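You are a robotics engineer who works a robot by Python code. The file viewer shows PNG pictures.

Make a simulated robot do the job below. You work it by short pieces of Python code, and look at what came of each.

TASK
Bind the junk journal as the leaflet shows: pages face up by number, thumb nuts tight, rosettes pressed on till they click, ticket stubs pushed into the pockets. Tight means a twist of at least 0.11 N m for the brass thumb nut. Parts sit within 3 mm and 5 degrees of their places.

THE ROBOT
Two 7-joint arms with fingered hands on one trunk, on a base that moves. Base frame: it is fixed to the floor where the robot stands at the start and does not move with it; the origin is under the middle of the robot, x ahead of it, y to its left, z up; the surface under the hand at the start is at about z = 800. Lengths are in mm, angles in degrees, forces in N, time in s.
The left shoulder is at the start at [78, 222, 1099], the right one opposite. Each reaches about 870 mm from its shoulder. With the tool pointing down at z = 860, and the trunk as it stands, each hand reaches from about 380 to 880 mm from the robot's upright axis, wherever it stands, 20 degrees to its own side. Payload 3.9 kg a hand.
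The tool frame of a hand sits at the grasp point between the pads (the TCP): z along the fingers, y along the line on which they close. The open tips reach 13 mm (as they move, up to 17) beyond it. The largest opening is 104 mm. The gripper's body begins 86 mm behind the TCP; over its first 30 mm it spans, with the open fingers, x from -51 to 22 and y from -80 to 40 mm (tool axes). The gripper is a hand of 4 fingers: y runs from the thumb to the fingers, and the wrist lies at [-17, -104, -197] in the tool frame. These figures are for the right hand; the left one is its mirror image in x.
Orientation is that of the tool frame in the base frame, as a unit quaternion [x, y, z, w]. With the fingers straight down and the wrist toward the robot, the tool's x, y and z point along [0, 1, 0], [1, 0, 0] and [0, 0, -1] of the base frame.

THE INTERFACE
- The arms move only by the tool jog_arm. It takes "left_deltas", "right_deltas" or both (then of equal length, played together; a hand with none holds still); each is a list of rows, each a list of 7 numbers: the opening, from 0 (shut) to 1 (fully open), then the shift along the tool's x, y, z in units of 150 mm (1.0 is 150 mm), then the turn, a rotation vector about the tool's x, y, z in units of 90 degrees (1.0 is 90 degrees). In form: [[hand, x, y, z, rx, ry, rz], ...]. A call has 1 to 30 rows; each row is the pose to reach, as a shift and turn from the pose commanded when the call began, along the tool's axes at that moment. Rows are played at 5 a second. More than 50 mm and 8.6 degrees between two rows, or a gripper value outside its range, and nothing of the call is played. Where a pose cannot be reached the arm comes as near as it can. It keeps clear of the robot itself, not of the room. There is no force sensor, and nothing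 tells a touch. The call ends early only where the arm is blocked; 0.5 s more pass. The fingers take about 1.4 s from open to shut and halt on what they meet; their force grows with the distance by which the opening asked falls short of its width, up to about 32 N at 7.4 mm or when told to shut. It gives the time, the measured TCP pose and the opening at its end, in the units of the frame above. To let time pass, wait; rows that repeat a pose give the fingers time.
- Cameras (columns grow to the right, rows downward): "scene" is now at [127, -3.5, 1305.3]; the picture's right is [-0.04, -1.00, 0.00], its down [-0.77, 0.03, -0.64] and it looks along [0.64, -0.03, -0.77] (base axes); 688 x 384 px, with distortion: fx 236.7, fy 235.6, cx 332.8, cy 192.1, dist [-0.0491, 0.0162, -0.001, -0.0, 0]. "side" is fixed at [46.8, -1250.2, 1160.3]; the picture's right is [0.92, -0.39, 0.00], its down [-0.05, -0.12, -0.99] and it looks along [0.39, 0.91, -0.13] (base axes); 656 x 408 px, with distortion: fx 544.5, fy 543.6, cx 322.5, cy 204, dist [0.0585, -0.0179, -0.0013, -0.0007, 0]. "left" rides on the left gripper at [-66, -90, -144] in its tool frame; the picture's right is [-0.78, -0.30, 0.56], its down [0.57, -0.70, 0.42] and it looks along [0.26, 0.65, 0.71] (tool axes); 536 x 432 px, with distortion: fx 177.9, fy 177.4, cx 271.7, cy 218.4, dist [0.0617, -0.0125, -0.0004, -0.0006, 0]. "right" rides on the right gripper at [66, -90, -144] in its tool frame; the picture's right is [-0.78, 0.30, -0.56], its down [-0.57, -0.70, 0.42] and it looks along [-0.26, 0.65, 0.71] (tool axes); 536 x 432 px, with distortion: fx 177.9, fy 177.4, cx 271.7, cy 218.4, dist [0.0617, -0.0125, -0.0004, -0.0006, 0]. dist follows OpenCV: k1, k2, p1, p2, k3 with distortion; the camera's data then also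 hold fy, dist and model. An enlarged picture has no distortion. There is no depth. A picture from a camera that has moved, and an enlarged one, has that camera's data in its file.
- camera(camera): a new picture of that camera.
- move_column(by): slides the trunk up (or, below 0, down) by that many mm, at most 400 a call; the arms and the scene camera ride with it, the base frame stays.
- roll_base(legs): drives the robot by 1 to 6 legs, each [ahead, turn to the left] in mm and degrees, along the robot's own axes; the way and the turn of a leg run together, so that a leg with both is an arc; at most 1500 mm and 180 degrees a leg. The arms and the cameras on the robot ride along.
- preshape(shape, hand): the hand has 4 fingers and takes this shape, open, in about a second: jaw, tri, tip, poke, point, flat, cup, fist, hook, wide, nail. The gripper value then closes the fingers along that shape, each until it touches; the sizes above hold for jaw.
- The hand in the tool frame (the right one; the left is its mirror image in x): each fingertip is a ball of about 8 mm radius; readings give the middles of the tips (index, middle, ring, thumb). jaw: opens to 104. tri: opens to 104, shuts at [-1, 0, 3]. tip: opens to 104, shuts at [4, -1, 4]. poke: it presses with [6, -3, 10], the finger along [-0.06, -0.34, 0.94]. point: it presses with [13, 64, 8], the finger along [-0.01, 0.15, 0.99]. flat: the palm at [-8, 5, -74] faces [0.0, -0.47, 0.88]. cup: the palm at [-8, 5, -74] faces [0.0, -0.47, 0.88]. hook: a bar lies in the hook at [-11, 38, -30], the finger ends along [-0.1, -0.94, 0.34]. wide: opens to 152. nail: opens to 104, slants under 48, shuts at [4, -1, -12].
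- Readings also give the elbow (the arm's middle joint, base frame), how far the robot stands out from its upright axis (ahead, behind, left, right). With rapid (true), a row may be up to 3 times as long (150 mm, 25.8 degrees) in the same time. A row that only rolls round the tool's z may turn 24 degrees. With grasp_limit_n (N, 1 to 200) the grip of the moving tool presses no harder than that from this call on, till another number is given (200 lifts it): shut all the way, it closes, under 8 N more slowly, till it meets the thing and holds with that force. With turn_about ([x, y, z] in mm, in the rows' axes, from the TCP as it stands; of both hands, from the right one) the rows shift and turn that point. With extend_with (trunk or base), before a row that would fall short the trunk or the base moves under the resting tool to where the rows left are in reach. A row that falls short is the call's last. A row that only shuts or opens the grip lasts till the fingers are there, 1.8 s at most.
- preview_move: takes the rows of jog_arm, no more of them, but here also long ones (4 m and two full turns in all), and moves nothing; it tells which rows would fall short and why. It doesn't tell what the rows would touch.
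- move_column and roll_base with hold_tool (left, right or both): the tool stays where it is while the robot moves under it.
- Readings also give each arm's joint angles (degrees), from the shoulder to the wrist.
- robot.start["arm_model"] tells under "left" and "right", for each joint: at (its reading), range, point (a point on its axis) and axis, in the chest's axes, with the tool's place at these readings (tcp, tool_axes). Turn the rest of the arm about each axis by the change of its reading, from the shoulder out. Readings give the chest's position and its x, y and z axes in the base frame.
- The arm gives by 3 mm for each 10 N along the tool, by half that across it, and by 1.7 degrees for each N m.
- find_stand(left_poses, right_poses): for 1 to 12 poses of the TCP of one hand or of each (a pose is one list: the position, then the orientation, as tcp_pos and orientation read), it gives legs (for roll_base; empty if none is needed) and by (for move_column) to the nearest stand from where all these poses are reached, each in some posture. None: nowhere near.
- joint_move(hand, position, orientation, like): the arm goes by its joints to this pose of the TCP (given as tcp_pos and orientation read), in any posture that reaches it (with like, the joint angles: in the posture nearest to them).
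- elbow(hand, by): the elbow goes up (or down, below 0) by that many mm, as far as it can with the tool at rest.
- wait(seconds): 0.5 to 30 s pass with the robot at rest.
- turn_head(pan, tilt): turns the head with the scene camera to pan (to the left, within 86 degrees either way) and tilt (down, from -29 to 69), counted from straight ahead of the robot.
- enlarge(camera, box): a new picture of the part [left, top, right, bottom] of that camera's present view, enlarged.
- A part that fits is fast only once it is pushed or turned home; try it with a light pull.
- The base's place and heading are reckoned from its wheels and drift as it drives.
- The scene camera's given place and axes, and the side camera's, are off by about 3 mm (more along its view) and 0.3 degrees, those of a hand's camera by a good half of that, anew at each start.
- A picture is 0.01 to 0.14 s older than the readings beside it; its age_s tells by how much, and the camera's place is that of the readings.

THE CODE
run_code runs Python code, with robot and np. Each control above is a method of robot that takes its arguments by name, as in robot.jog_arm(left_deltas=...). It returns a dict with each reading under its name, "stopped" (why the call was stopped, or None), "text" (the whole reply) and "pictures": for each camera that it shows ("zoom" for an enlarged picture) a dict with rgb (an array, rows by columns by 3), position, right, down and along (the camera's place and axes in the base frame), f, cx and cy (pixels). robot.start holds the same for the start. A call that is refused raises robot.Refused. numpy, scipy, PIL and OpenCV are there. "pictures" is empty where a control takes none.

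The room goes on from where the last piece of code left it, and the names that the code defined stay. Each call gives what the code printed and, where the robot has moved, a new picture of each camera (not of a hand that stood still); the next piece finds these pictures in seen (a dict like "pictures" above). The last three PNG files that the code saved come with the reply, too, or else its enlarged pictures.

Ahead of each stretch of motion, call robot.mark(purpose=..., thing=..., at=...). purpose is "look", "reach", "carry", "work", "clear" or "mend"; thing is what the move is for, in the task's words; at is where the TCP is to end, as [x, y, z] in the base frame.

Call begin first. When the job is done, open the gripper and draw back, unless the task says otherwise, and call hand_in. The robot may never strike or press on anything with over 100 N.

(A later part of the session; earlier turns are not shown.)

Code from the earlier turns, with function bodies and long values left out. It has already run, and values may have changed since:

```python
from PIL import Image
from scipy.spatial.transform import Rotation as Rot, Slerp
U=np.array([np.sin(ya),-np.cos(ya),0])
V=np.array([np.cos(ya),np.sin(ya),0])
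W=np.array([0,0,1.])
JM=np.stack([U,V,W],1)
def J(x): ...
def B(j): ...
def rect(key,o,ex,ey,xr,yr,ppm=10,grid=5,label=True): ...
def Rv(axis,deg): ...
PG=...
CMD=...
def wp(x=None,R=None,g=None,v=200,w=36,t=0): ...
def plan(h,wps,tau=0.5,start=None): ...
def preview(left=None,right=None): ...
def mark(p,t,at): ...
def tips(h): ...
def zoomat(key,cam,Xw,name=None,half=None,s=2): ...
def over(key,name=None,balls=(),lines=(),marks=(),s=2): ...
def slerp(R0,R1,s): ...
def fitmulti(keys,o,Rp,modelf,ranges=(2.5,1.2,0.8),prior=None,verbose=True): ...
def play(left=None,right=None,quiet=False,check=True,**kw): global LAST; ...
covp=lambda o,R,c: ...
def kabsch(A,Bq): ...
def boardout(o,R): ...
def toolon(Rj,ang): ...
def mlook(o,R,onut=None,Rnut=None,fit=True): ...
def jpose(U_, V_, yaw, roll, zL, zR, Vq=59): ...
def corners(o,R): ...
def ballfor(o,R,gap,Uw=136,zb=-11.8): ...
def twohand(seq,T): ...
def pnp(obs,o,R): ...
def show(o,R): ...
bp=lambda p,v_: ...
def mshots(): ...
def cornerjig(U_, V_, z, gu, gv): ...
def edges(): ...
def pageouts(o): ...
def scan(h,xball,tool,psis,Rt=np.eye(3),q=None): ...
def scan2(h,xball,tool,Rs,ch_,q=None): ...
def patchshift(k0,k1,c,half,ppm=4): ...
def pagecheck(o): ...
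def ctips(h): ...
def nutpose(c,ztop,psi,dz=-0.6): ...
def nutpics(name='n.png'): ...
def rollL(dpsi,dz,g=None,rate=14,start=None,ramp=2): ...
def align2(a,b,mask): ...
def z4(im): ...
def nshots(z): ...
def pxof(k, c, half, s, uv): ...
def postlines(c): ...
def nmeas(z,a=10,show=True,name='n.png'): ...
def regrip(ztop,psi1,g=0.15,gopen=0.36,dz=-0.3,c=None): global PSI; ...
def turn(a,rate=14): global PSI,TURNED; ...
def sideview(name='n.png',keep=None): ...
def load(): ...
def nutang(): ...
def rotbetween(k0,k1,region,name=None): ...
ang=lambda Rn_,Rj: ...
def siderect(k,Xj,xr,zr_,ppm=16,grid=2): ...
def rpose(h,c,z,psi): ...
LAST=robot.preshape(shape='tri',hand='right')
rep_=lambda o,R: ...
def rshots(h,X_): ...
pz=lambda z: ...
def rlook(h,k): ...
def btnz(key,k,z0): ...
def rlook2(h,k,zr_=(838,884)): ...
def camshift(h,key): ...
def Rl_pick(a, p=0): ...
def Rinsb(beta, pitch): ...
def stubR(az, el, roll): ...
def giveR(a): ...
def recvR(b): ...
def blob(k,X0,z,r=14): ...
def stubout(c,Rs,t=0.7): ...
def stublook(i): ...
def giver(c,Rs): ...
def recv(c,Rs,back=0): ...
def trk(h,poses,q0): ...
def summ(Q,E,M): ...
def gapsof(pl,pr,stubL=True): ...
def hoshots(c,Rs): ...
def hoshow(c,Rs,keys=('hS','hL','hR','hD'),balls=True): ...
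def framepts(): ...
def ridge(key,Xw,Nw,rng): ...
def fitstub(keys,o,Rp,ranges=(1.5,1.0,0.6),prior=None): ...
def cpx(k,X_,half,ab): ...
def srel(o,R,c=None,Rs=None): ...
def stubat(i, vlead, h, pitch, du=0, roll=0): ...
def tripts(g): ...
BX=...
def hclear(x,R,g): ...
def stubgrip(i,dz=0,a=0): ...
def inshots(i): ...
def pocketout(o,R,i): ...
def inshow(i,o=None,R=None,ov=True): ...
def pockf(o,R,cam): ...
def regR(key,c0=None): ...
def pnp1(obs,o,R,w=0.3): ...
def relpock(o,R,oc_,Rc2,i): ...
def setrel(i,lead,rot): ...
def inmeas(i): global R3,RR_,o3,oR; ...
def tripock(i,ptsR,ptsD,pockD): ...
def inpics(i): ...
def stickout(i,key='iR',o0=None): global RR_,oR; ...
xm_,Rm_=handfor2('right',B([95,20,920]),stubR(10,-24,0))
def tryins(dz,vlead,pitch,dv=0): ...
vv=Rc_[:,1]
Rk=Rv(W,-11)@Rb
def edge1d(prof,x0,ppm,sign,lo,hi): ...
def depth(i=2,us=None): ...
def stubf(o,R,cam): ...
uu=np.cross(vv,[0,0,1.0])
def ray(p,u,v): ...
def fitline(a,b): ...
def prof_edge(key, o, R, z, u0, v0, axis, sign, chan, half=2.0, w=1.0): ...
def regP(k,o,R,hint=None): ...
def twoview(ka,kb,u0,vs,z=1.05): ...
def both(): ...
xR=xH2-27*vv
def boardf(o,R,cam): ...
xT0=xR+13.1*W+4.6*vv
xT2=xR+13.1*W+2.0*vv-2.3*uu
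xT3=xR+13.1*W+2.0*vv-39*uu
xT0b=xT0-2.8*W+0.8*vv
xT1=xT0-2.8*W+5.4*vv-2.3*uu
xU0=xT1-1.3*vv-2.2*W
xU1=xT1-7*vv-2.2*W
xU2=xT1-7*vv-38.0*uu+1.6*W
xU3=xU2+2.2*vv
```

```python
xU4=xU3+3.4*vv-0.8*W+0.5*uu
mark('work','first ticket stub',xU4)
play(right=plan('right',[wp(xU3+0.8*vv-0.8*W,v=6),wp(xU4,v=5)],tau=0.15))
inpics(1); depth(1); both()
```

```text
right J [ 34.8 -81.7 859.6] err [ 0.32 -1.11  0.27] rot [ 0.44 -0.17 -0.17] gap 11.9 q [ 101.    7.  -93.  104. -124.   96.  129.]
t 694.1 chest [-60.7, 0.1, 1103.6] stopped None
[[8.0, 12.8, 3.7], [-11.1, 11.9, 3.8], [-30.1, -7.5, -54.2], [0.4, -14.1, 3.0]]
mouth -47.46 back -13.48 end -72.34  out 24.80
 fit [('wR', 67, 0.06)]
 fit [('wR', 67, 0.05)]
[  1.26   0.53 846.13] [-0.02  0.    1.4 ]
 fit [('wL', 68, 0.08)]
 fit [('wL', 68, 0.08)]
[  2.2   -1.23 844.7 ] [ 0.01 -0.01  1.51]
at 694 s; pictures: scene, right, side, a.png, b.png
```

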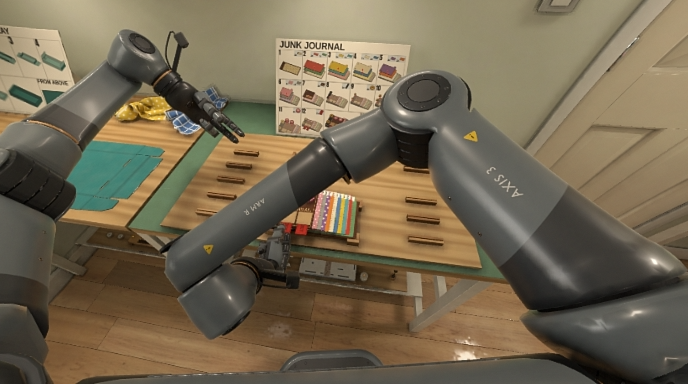

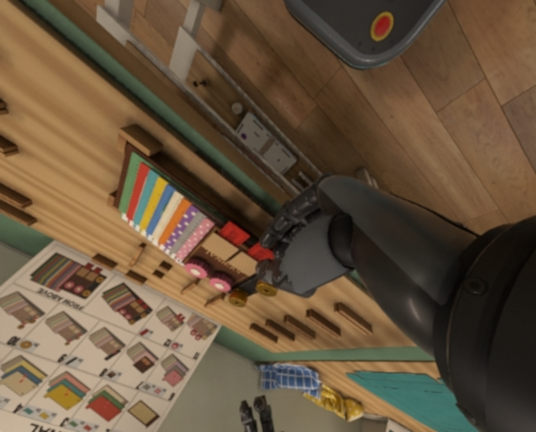

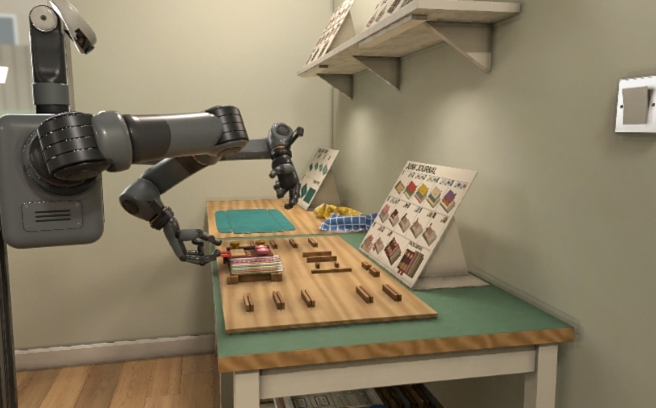

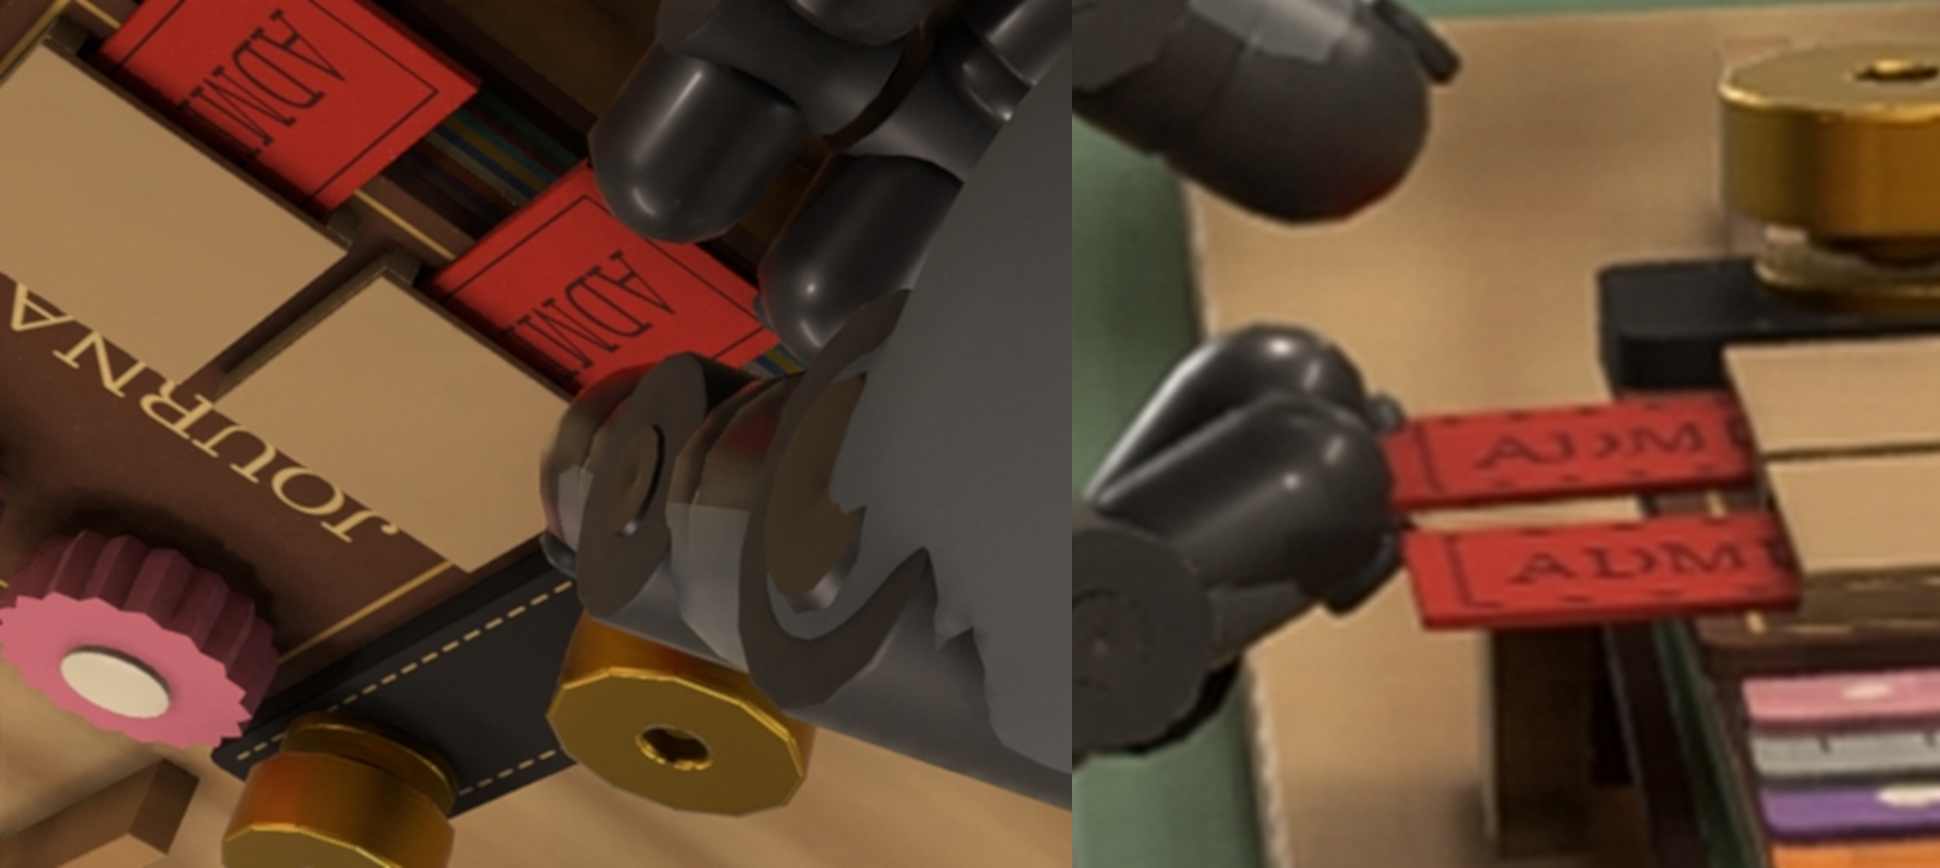

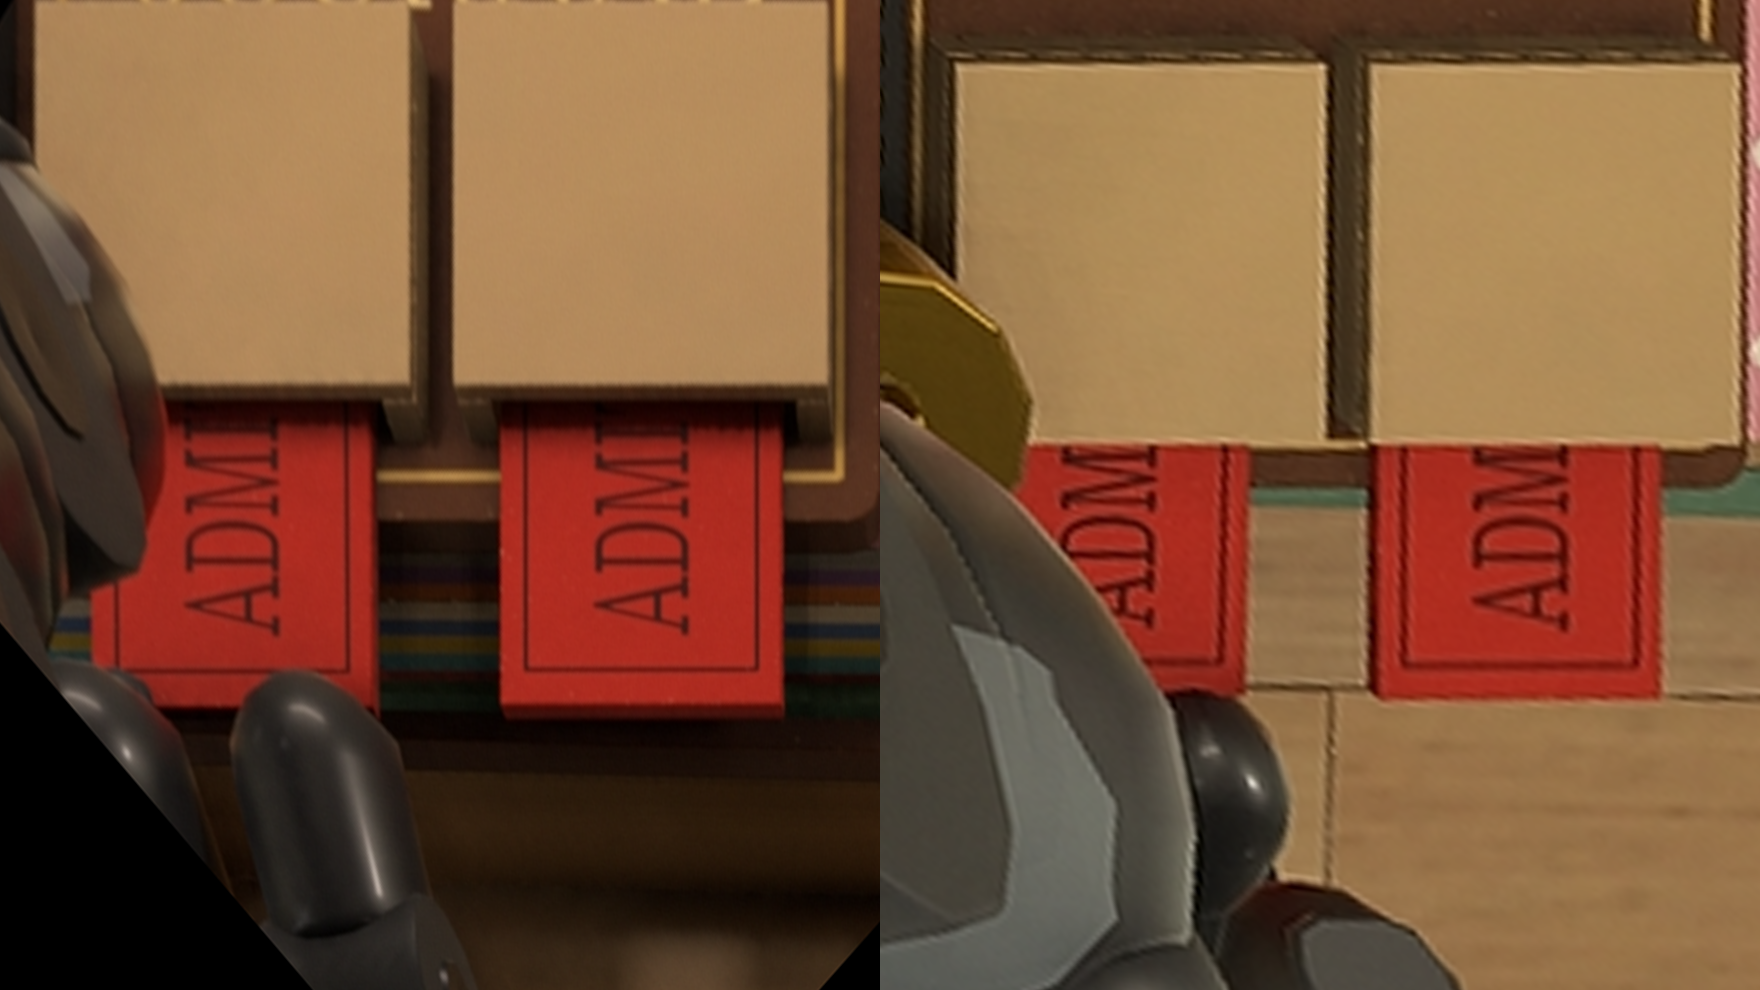

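```python
xend=B([235,30,1000])
pr=plan('right',[wp(xU4-3*vv,v=6),wp(xU4-13*vv+1*W,v=35),wp(xU4-14*vv+50*W+5*uu,slerp(Rk,Rm_,0.35),0.25,v=100),wp(xm_+W*30,Rm_,0.7,v=160),wp(xend,Rm_,1.0,v=180)],tau=0.3)
print([min(hclear(*p).values()) for p in pr]); print(summ(*trk('right',pr,LAST['right_joint angles'])))
gapsof([tuple(CMD['left'])]*len(pr),pr,False); r=preview(right=pr)
```

```text
[16.0, 17.0, 18.3, 22.1, 27.5, 32.5, 41.5, 45.6, 42.4, 43.0, 51.8, 62.3, 69.6, 76.8, 86.6, 99.2, 104.4]
err 0.0 marg 13 minq6 61 maxstep 14 end [101, 90, -85, 131, -83, 64, 42]
78(01)/242 78(01)/243 78(01)/244 76(01)/247 72(01)/250 67(01)/250 66(01)/241 82(01)/230 118(01)/218 160(01)/209 204(01)/205 243(01)/211 272(01)/235 299(01)/263 318(00)/292 318(00)/318 318(00)/327
17 rows: every row is in reach
right fingertips at the last pose, as now bent (base frame): [[402.0, -129.0, 987.0], [396.0, -111.0, 989.0], [350.0, -111.0, 1034.0], [411.0, -118.0, 1012.0]]
at 694 s; pictures: scene, side
```

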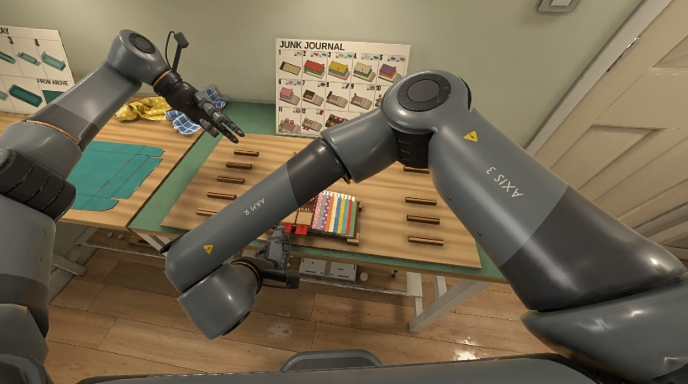

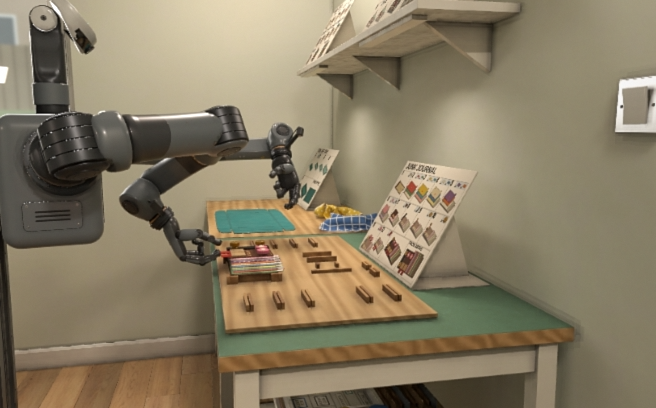

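```python
mark('clear','junk journal',xend)
play(right=pr)
depth(1); depth(2)
zoomat('AL','left',[B([u,v,z]) for u in(-20,200) for v in(-75,75) for z in (820,850)],'a.png')
zoomat('AS','scene',[B([u,v,z]) for u in(-20,205) for v in(-80,75) for z in (820,865)],'b.png')
zoomat('AD','side',[B([0,-80,868]),B([200,70,828]),B([200,-60,812])],'c.png',s=3);
```

```text
right J [ 236.16   28.79 1001.7 ] err [ 1.16 -1.21  1.7 ] rot [ 0.25  0.06 -0.17] gap 94.7 q [ 90.  90. -74. 132. -86.  66.  44.]
t 698.0 chest [-60.3, -0.1, 1103.7] stopped None
mouth -47.70 back -13.69 end -73.08  out 25.31
mouth -47.99 back -13.99 end -73.35  out 25.29
at 698 s; pictures: scene, right, side, a.png, b.png, c.png
```

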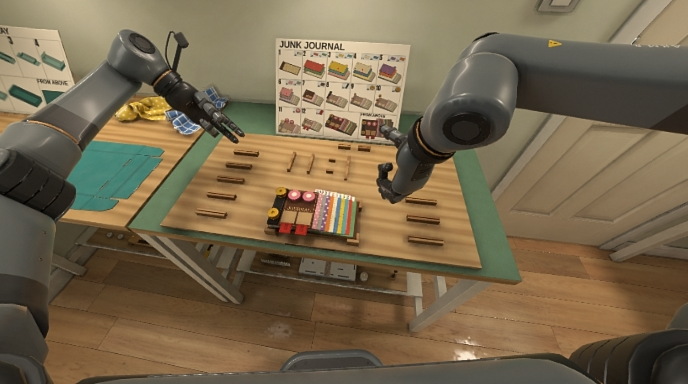

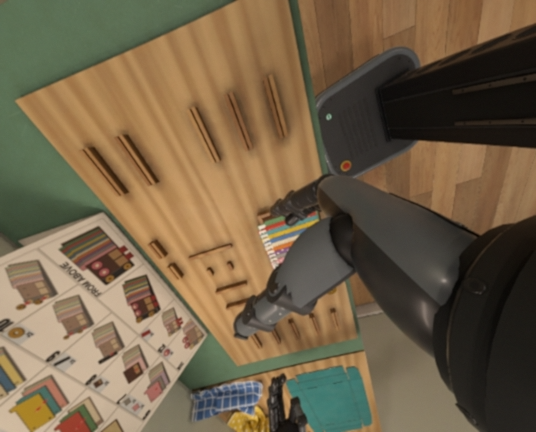

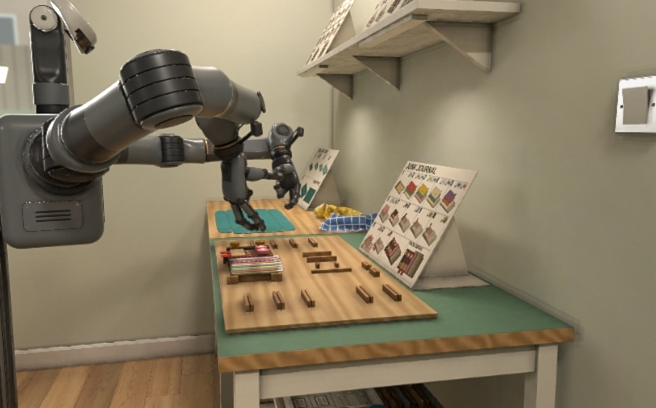

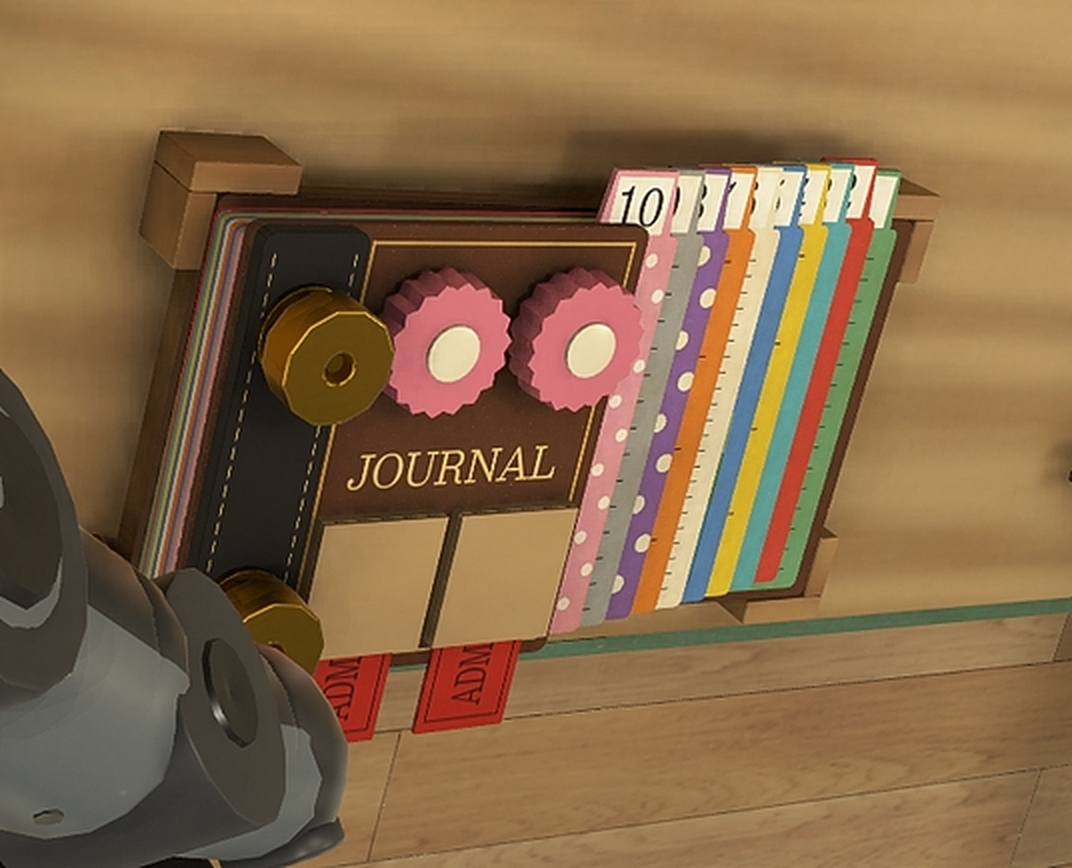

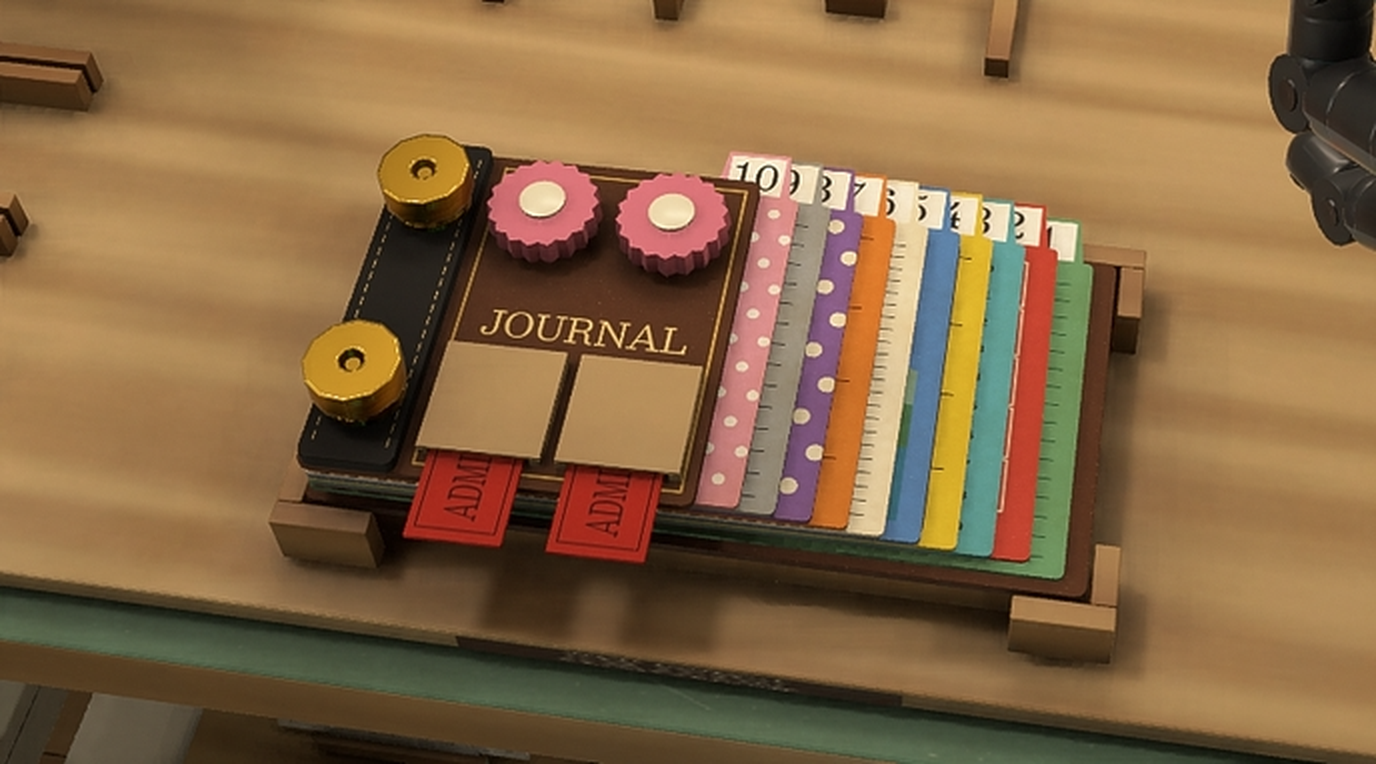

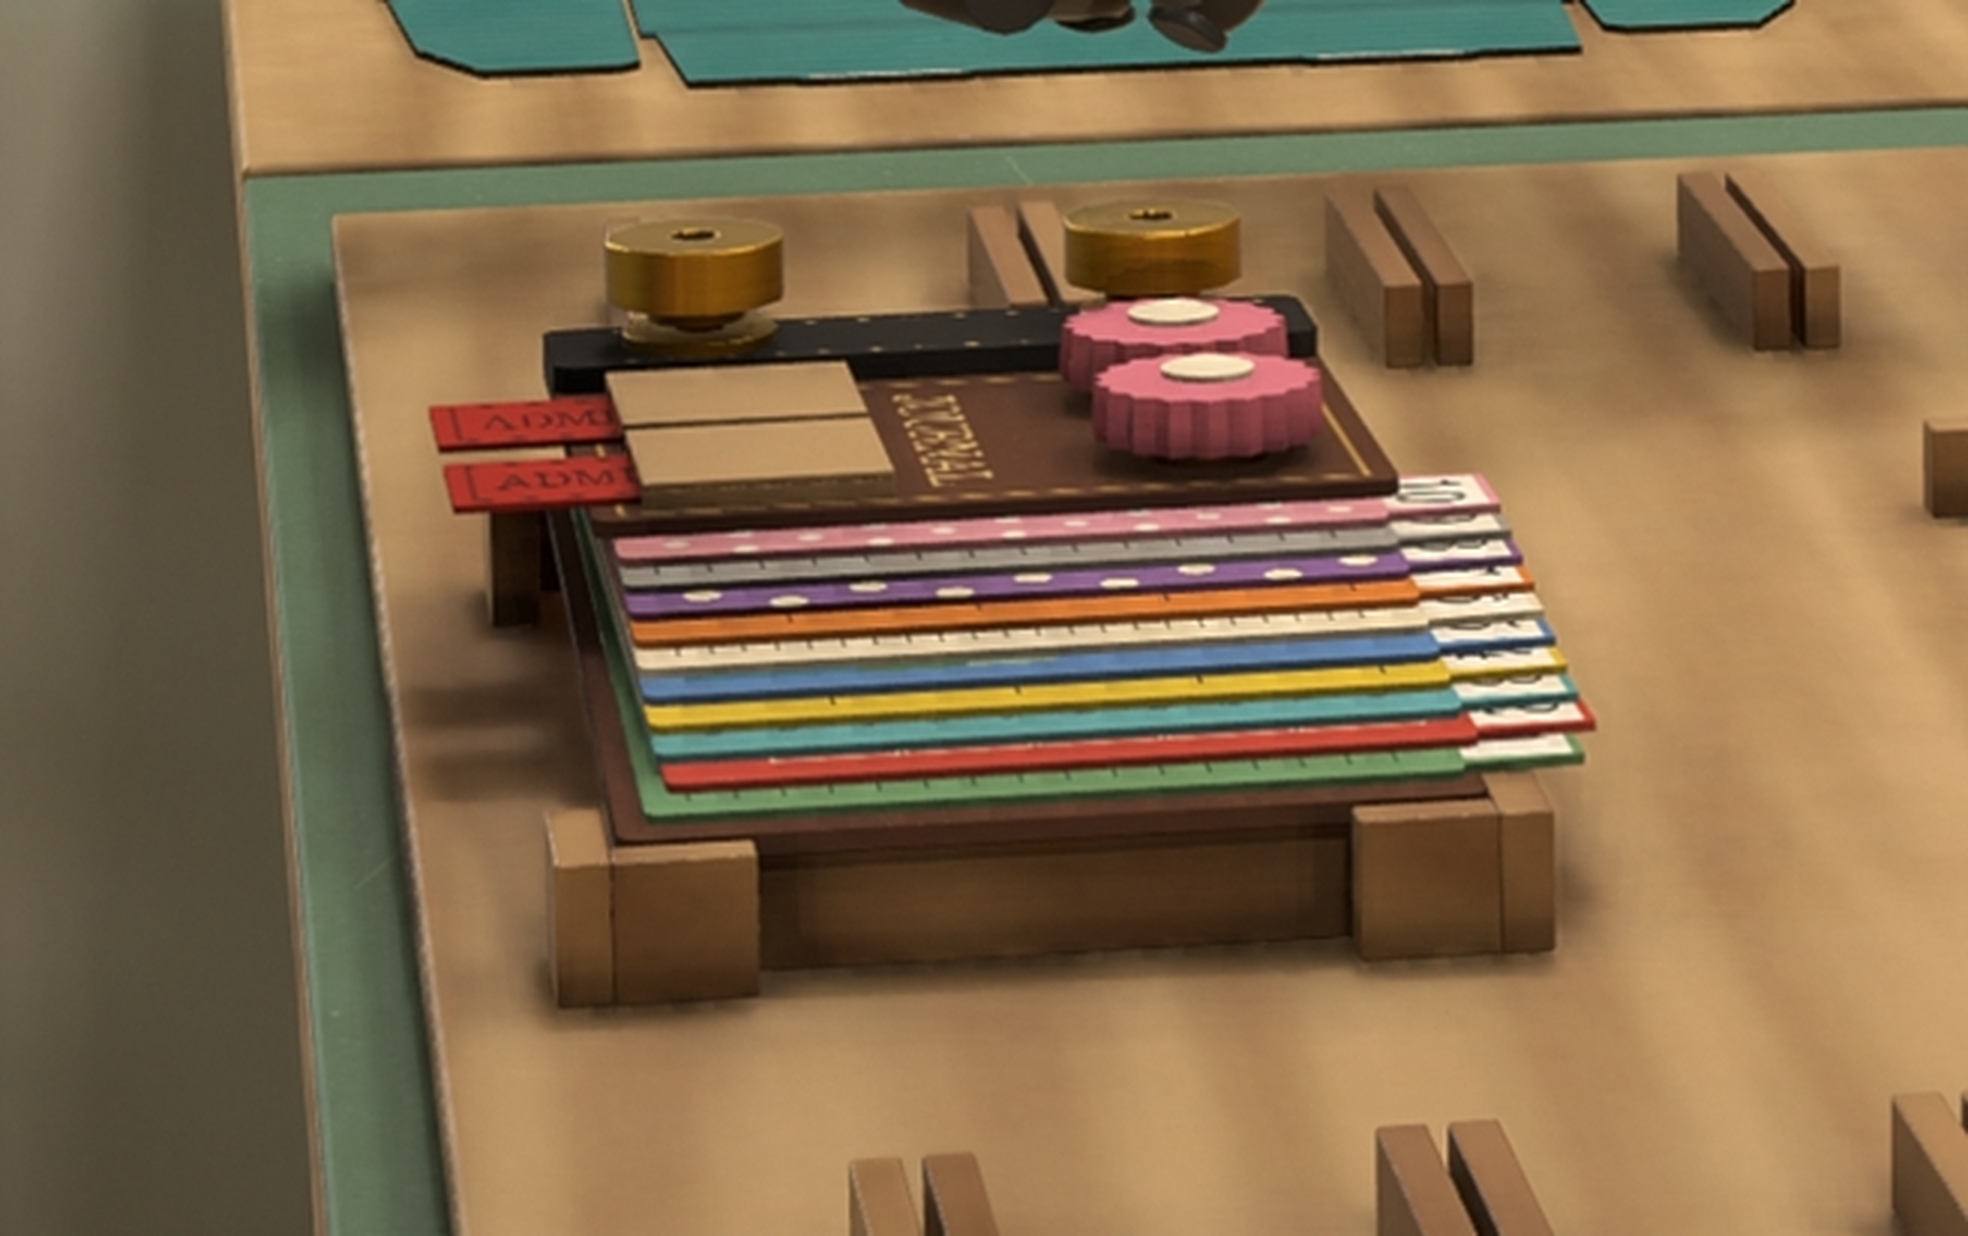

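```python
oF,RF=fitmulti(['AS'],B([0.5,0.3,847.8]),JM@Rv([0,0,1],1.2),covp,prior=pz(847.8)); print('cover',end=' '); rep_(oF,RF)
def circ(key,c,r,rng=1.5):
    th=np.linspace(0,2*np.pi,48,endpoint=False)
    f=lambda o,R,cam:(np.c_[r*np.cos(th),r*np.sin(th),0*th],np.c_[np.cos(th),np.sin(th),0*th],np.ones(48))
    return fitmulti([key],c,JM,f,ranges=(rng,0.8,0.5),prior=lambda o,R: np.r_[Rot.from_matrix(R@JM.T).as_rotvec()*1000,(o[2]-c[2])*30],verbose=False)[0]
nA,nB=[J(circ('AS',B([0,s_,867.3]),13.0)) for s_ in (-33,33)]; print('nuts',nA,nB,'yaw',np.degrees(np.arctan2(-(nB-nA)[0],(nB-nA)[1])))
ob=B([0,0,847.8])
dark=lambda a:a.sum(1)
def nearedge(key,z,u0,v0,half=3.0,w=2.0):
    a=rect(key,ob+W*z,V,-U,(v0-half-1,v0+half+1),(-u0-w,-u0+w),ppm=20,grid=0).astype(float).mean(0)
    return edge1d(a.max(1),v0-half-1,20,1,v0-half,v0+half)
for n in range(1,11):
    L=PG[n]['L']-13.2; z=-16.8+1.5*n
    print(n,'near edge at free end: scene %.1f'%nearedge('AS',z,L-5,-50.3))
print('board near edge',[round(nearedge('AS',-16.9,u,-55,half=2),1) for u in (100,130,160,170)])
a=rect('AS',ob+W*-13.8,U,V,(140,205),(-62,72),ppm=8,grid=5); b=rect('AS',ob+W*-16.9,U,V,(140,205),(-62,72),ppm=8,grid=5)
c=rect('AS',oF+W*1.05,RF[:,0],RF[:,1],(-20,100),(-80,54),ppm=8,grid=5)
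Image.fromarray(np.hstack([c,a,b])).save('a.png')
```

```text
fit [('AS', 102, 0.11)]
cover [  0.31   0.38 847.8 ] [-0.02 -0.    1.02]
nuts [ -0.01 -33.5  867.3 ] [  0.22  31.9  867.3 ] yaw -0.20292170122098327
1 near edge at free end: scene -51.7
2 near edge at free end: scene -48.6
3 near edge at free end: scene -49.6
4 near edge at free end: scene -49.8
5 near edge at free end: scene -50.0
6 near edge at free end: scene -50.2
7 near edge at free end: scene -50.1
8 near edge at free end: scene -53.1
9 near edge at free end: scene -50.6
10 near edge at free end: scene -50.8
board near edge [-56.2, -55.2, -55.3, -55.4]
at 698 s; pictures: a.png
```

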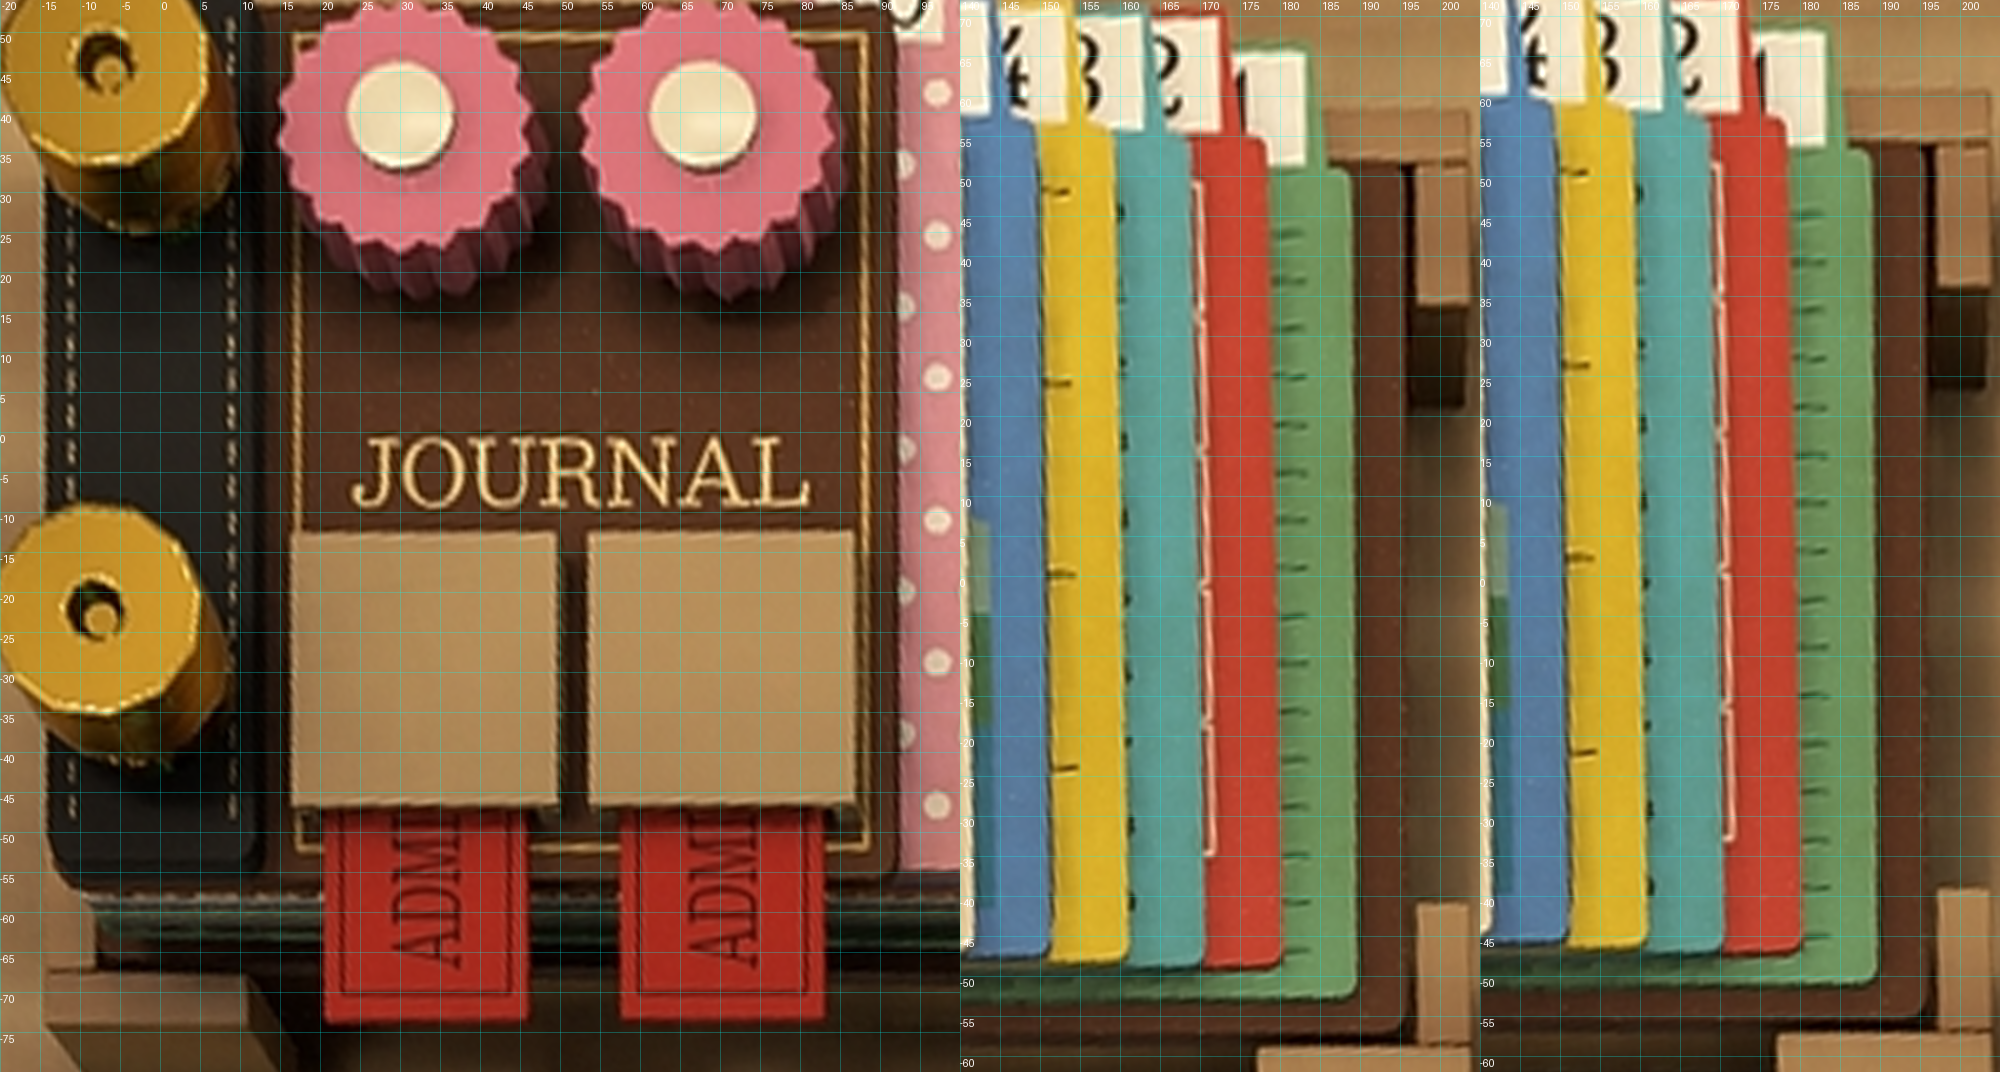

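```python
print(BX); print(JM.T@Rm_)
zoomat('AS2','scene',[B([u,v,834]) for u in(120,205) for v in(40,100)])
Image.fromarray(np.hstack([rect('AS2',ob+W*-13.8,U,V,(135,210),(45,150),ppm=9,grid=5),rect('AS2',ob+W*-15.3,U,V,(135,210),(45,150),ppm=9,grid=5)])).save('a.png')
def RT(roll,lean,tilt):
    R0=JM@np.array([[1,0,0],[0,-1,0],[0,0,-1.0]])   # x right, y near, z down
    return Rv(V,tilt)@Rv(U,lean)@Rv(W,roll)@R0
for roll in (90,-90):
  for lean in (0,12):
    for tilt in (-20,0,20):
        R=RT(roll,lean,tilt); tip=np.array([-11.2,7.5,4]) if roll>0 else np.array([7,7.5,4])
        x=B([171,82,834])-R@tip
        pr=plan('right',[wp(x+W*50,R,0.0,v=150,w=40),wp(x,v=60),wp(x-V*7,v=20)],tau=0.4)
        print(roll,lean,tilt,len(pr),summ(*trk('right',pr,LAST['right_joint angles'])),min(hclear(x,R,0).values()))
```

```text
{'table': ([-400, -93, 770], [700, 400, 800]), 'plate': ([-300, -78.5, 800], [500, 300, 811.6]), 'blockL': ([-21, -62.5, 811], [6.5, -55, 831]), 'board': ([-14, -55.5, 827], [197, 55, 831]), 'pages': ([-13, -51.5, 831], [190, 51, 845]), 'cover': ([-14, -54.5, 844.8], [92, 55, 847.8])}
[[ 0.84  0.22 -0.49]
 [ 0.53 -0.42  0.73]
 [-0.05 -0.88 -0.47]]
90 0 -20 21 err 0.0 marg 1 minq6 68 maxstep 7 end [104, 8, -121, 50, -74, 112, -31] 9.4
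90 0 0 19 err 0.0 marg 12 minq6 67 maxstep 7 end [104, 26, -112, 69, -75, 97, -25] 14.4
90 0 20 17 err 0.0 marg 14 minq6 67 maxstep 7 end [97, 44, -99, 84, -81, 86, -23] 15.0
90 12 -20 21 err 0.0 marg 6 minq6 68 maxstep 6 end [108, 9, -122, 61, -78, 106, -19] 11.5
90 12 0 19 err 0.0 marg 14 minq6 68 maxstep 5 end [107, 27, -112, 78, -82, 94, -11] 13.8
90 12 20 17 err 0.0 marg 14 minq6 67 maxstep 6 end [98, 45, -100, 92, -89, 83, -8] 9.2
-90 0 -20 24 err 0.0 marg 13 minq6 59 maxstep 8 end [86, 55, -91, 87, -71, 59, 144] 15.0
-90 0 0 25 err 0.0 marg 13 minq6 43 maxstep 6 end [74, 66, -86, 94, -58, 44, 127] 14.4
-90 0 20 26 err 0.0 marg 13 minq6 35 maxstep 4 end [55, 70, -76, 97, -35, 36, 97] 9.4
-90 12 -20 23 err 0.0 marg 13 minq6 56 maxstep 8 end [83, 58, -85, 96, -87, 57, 150] 13.3
-90 12 0 24 err 0.0 marg 13 minq6 35 maxstep 6 end [74, 70, -85, 103, -73, 35, 134] 14.7
-90 12 20 25 err 0.0 marg 13 minq6 22 maxstep 4 end [52, 74, -74, 106, -41, 22, 95] 10.7
at 698 s; pictures: a.png
```

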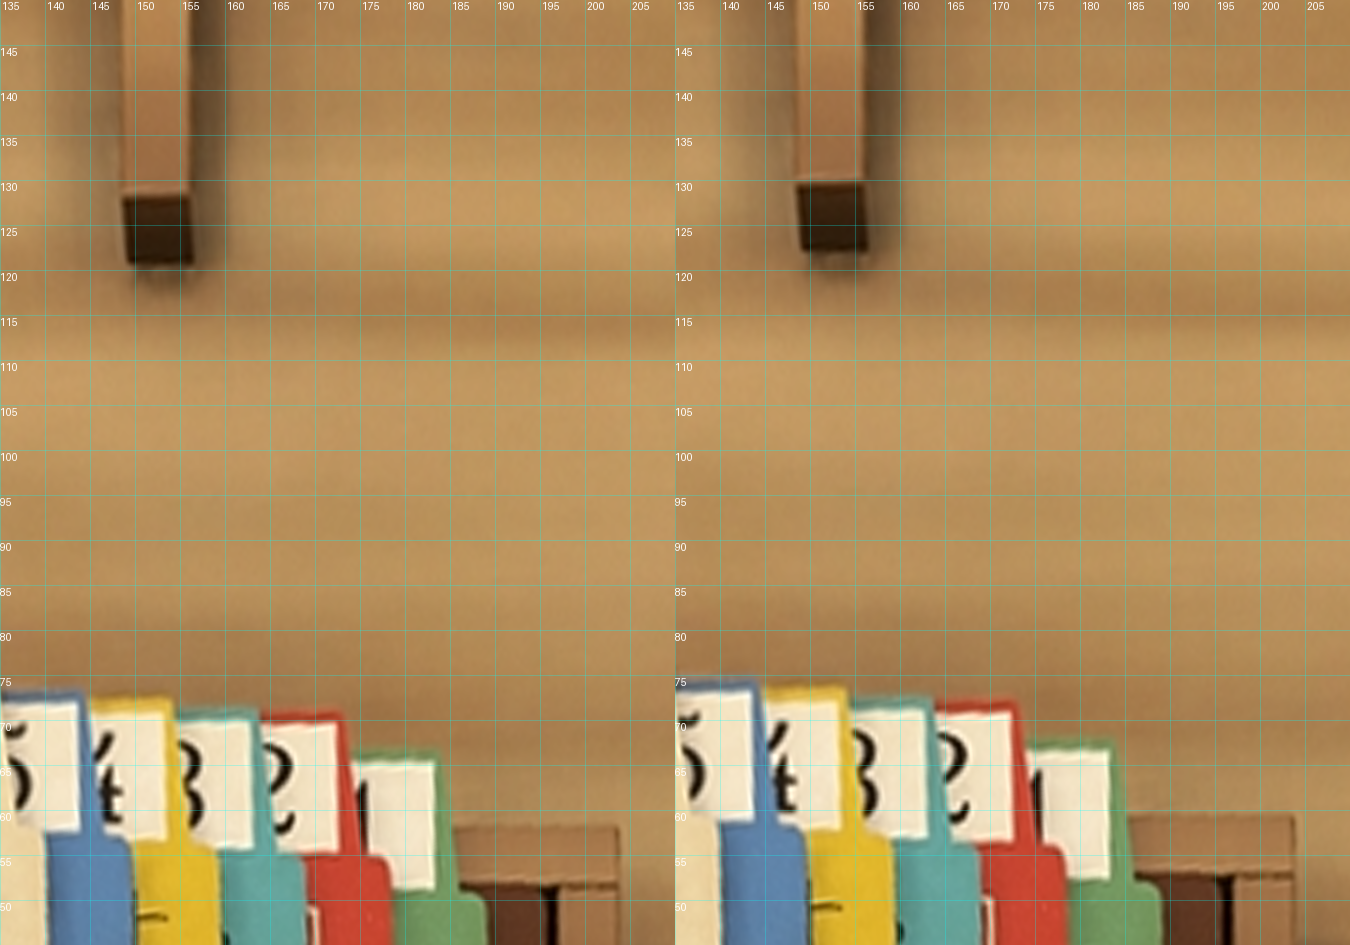

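```python
print(LAST['right_fingertips'])
RN=RT(90,0,20); tipm=np.array(LAST['right_fingertips'][1]); gN=CMD['right'][2]
xN=B([169,85,833.6])-RN@tipm; print(J(xN),[np.round(J(xN+RN@np.array(t)),1) for t in LAST['right_fingertips']])
pr=plan('right',[wp(xN+W*45+V*4,RN,v=150,w=40),wp(xN+W*12+V*1,v=70),wp(xN,v=40)],tau=0.4)
print([min(hclear(*p).values()) for p in pr]); print(summ(*trk('right',pr,LAST['right_joint angles'])))
gapsof([tuple(CMD['left'])]*len(pr),pr,False); r=preview(right=pr)
A_,r_=tripts(gN); print(np.round(J(xN-V*9+A_@RN.T),0)[[0,3,6,12,15,18,24,25,26,28,29]])
```

```text
[[11.7, 57.7, 3.5], [-11.2, 59.4, 3.8], [-30.1, -7.5, -54.2], [-0.3, -58.0, 2.0]]
[114.48  96.2  857.49] [array([167.5, 107.9, 834.5]), array([169. ,  85. , 833.6]), array([126. ,  66.1, 911. ]), array([ 59.3,  95.9, 875.4])]
[101.8, 93.7, 83.0, 72.8, 63.1, 54.0, 45.8, 40.7, 39.9, 39.2, 33.8, 28.3, 21.7, 16.1, 14.4]
err 0.0 marg 14 minq6 67 maxstep 8 end [99, 35, -99, 74, -77, 88, -25]
320(00)/322 320(00)/306 319(00)/285 319(00)/266 314(55)/248 295(55)/231 278(55)/217 261(55)/201 232(51)/185 208(51)/161 197(51)/148 194(51)/142 192(51)/138 191(51)/136 191(51)/136
15 rows: every row is in reach
right fingertips at the last pose, as now bent (base frame): [[492.0, -71.0, 836.0], [470.0, -68.0, 834.0], [459.0, -22.0, 912.0], [501.0, 41.0, 878.0]]
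[[168.  94. 834.]
 [180.  97. 844.]
 [182.  99. 870.]
 [168.  76. 834.]
 [180.  76. 844.]
 [187.  76. 863.]
 [153.  56. 881.]
 [129.  57. 897.]
 [160.  56. 905.]
 [ 58.  87. 875.]
 [ 61.  90. 894.]]
at 698 s; pictures: scene, side
```

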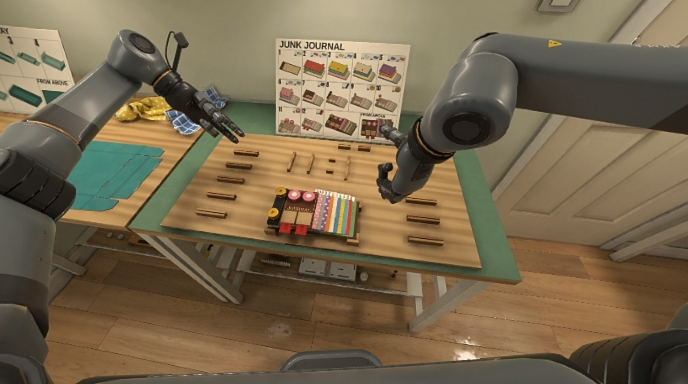

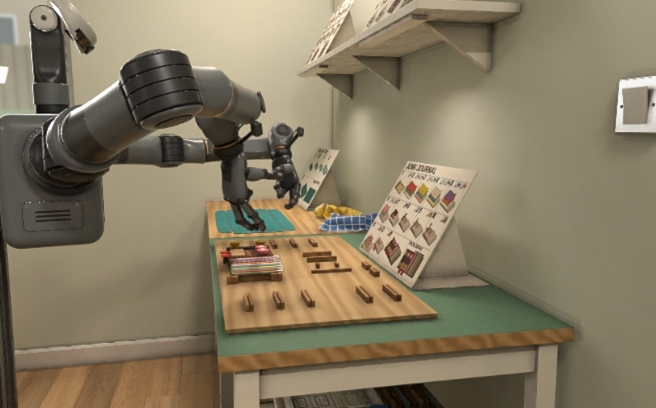

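```python
mark('mend','page 2',xN-V*9)
play(right=pr)
def tabpics():
    zoomat('TD','side',[B([170,40,834]),B([170,120,834])]); zoomat('TS','scene',[B([u,v,834]) for u in(120,205) for v in(40,110)])
    zoomat('TR','right',[B([u,v,834]) for u in(120,205) for v in(40,110)])
    a=rect('TD',B([169,0,0]),V,W,(40,120),(815,865),ppm=14,grid=5)
    b=rect('TS',ob+W*-13.8,U,V,(135,205),(45,115),ppm=10,grid=5)
    Image.fromarray(np.hstack([a,b])).save('a.png'); over('TR','b.png')
tabpics(); print(np.round(J(tips('right')),1))
```

```text
right J [116.39  96.85 858.5 ] err [1.91 0.65 1.01] rot [ 0.45 -0.18  0.01] gap 103.2 q [ 93.  36. -90.  74. -85.  93. -24.]
t 701.7 chest [-59.7, 0.3, 1100.1] stopped None
[[169.2 109.2 836.6]
 [171.1  85.9 834.1]
 [127.7  66.3 911.8]
 [ 59.4  96.2 877.4]]
at 702 s; pictures: scene, right, side, a.png, b.png
```

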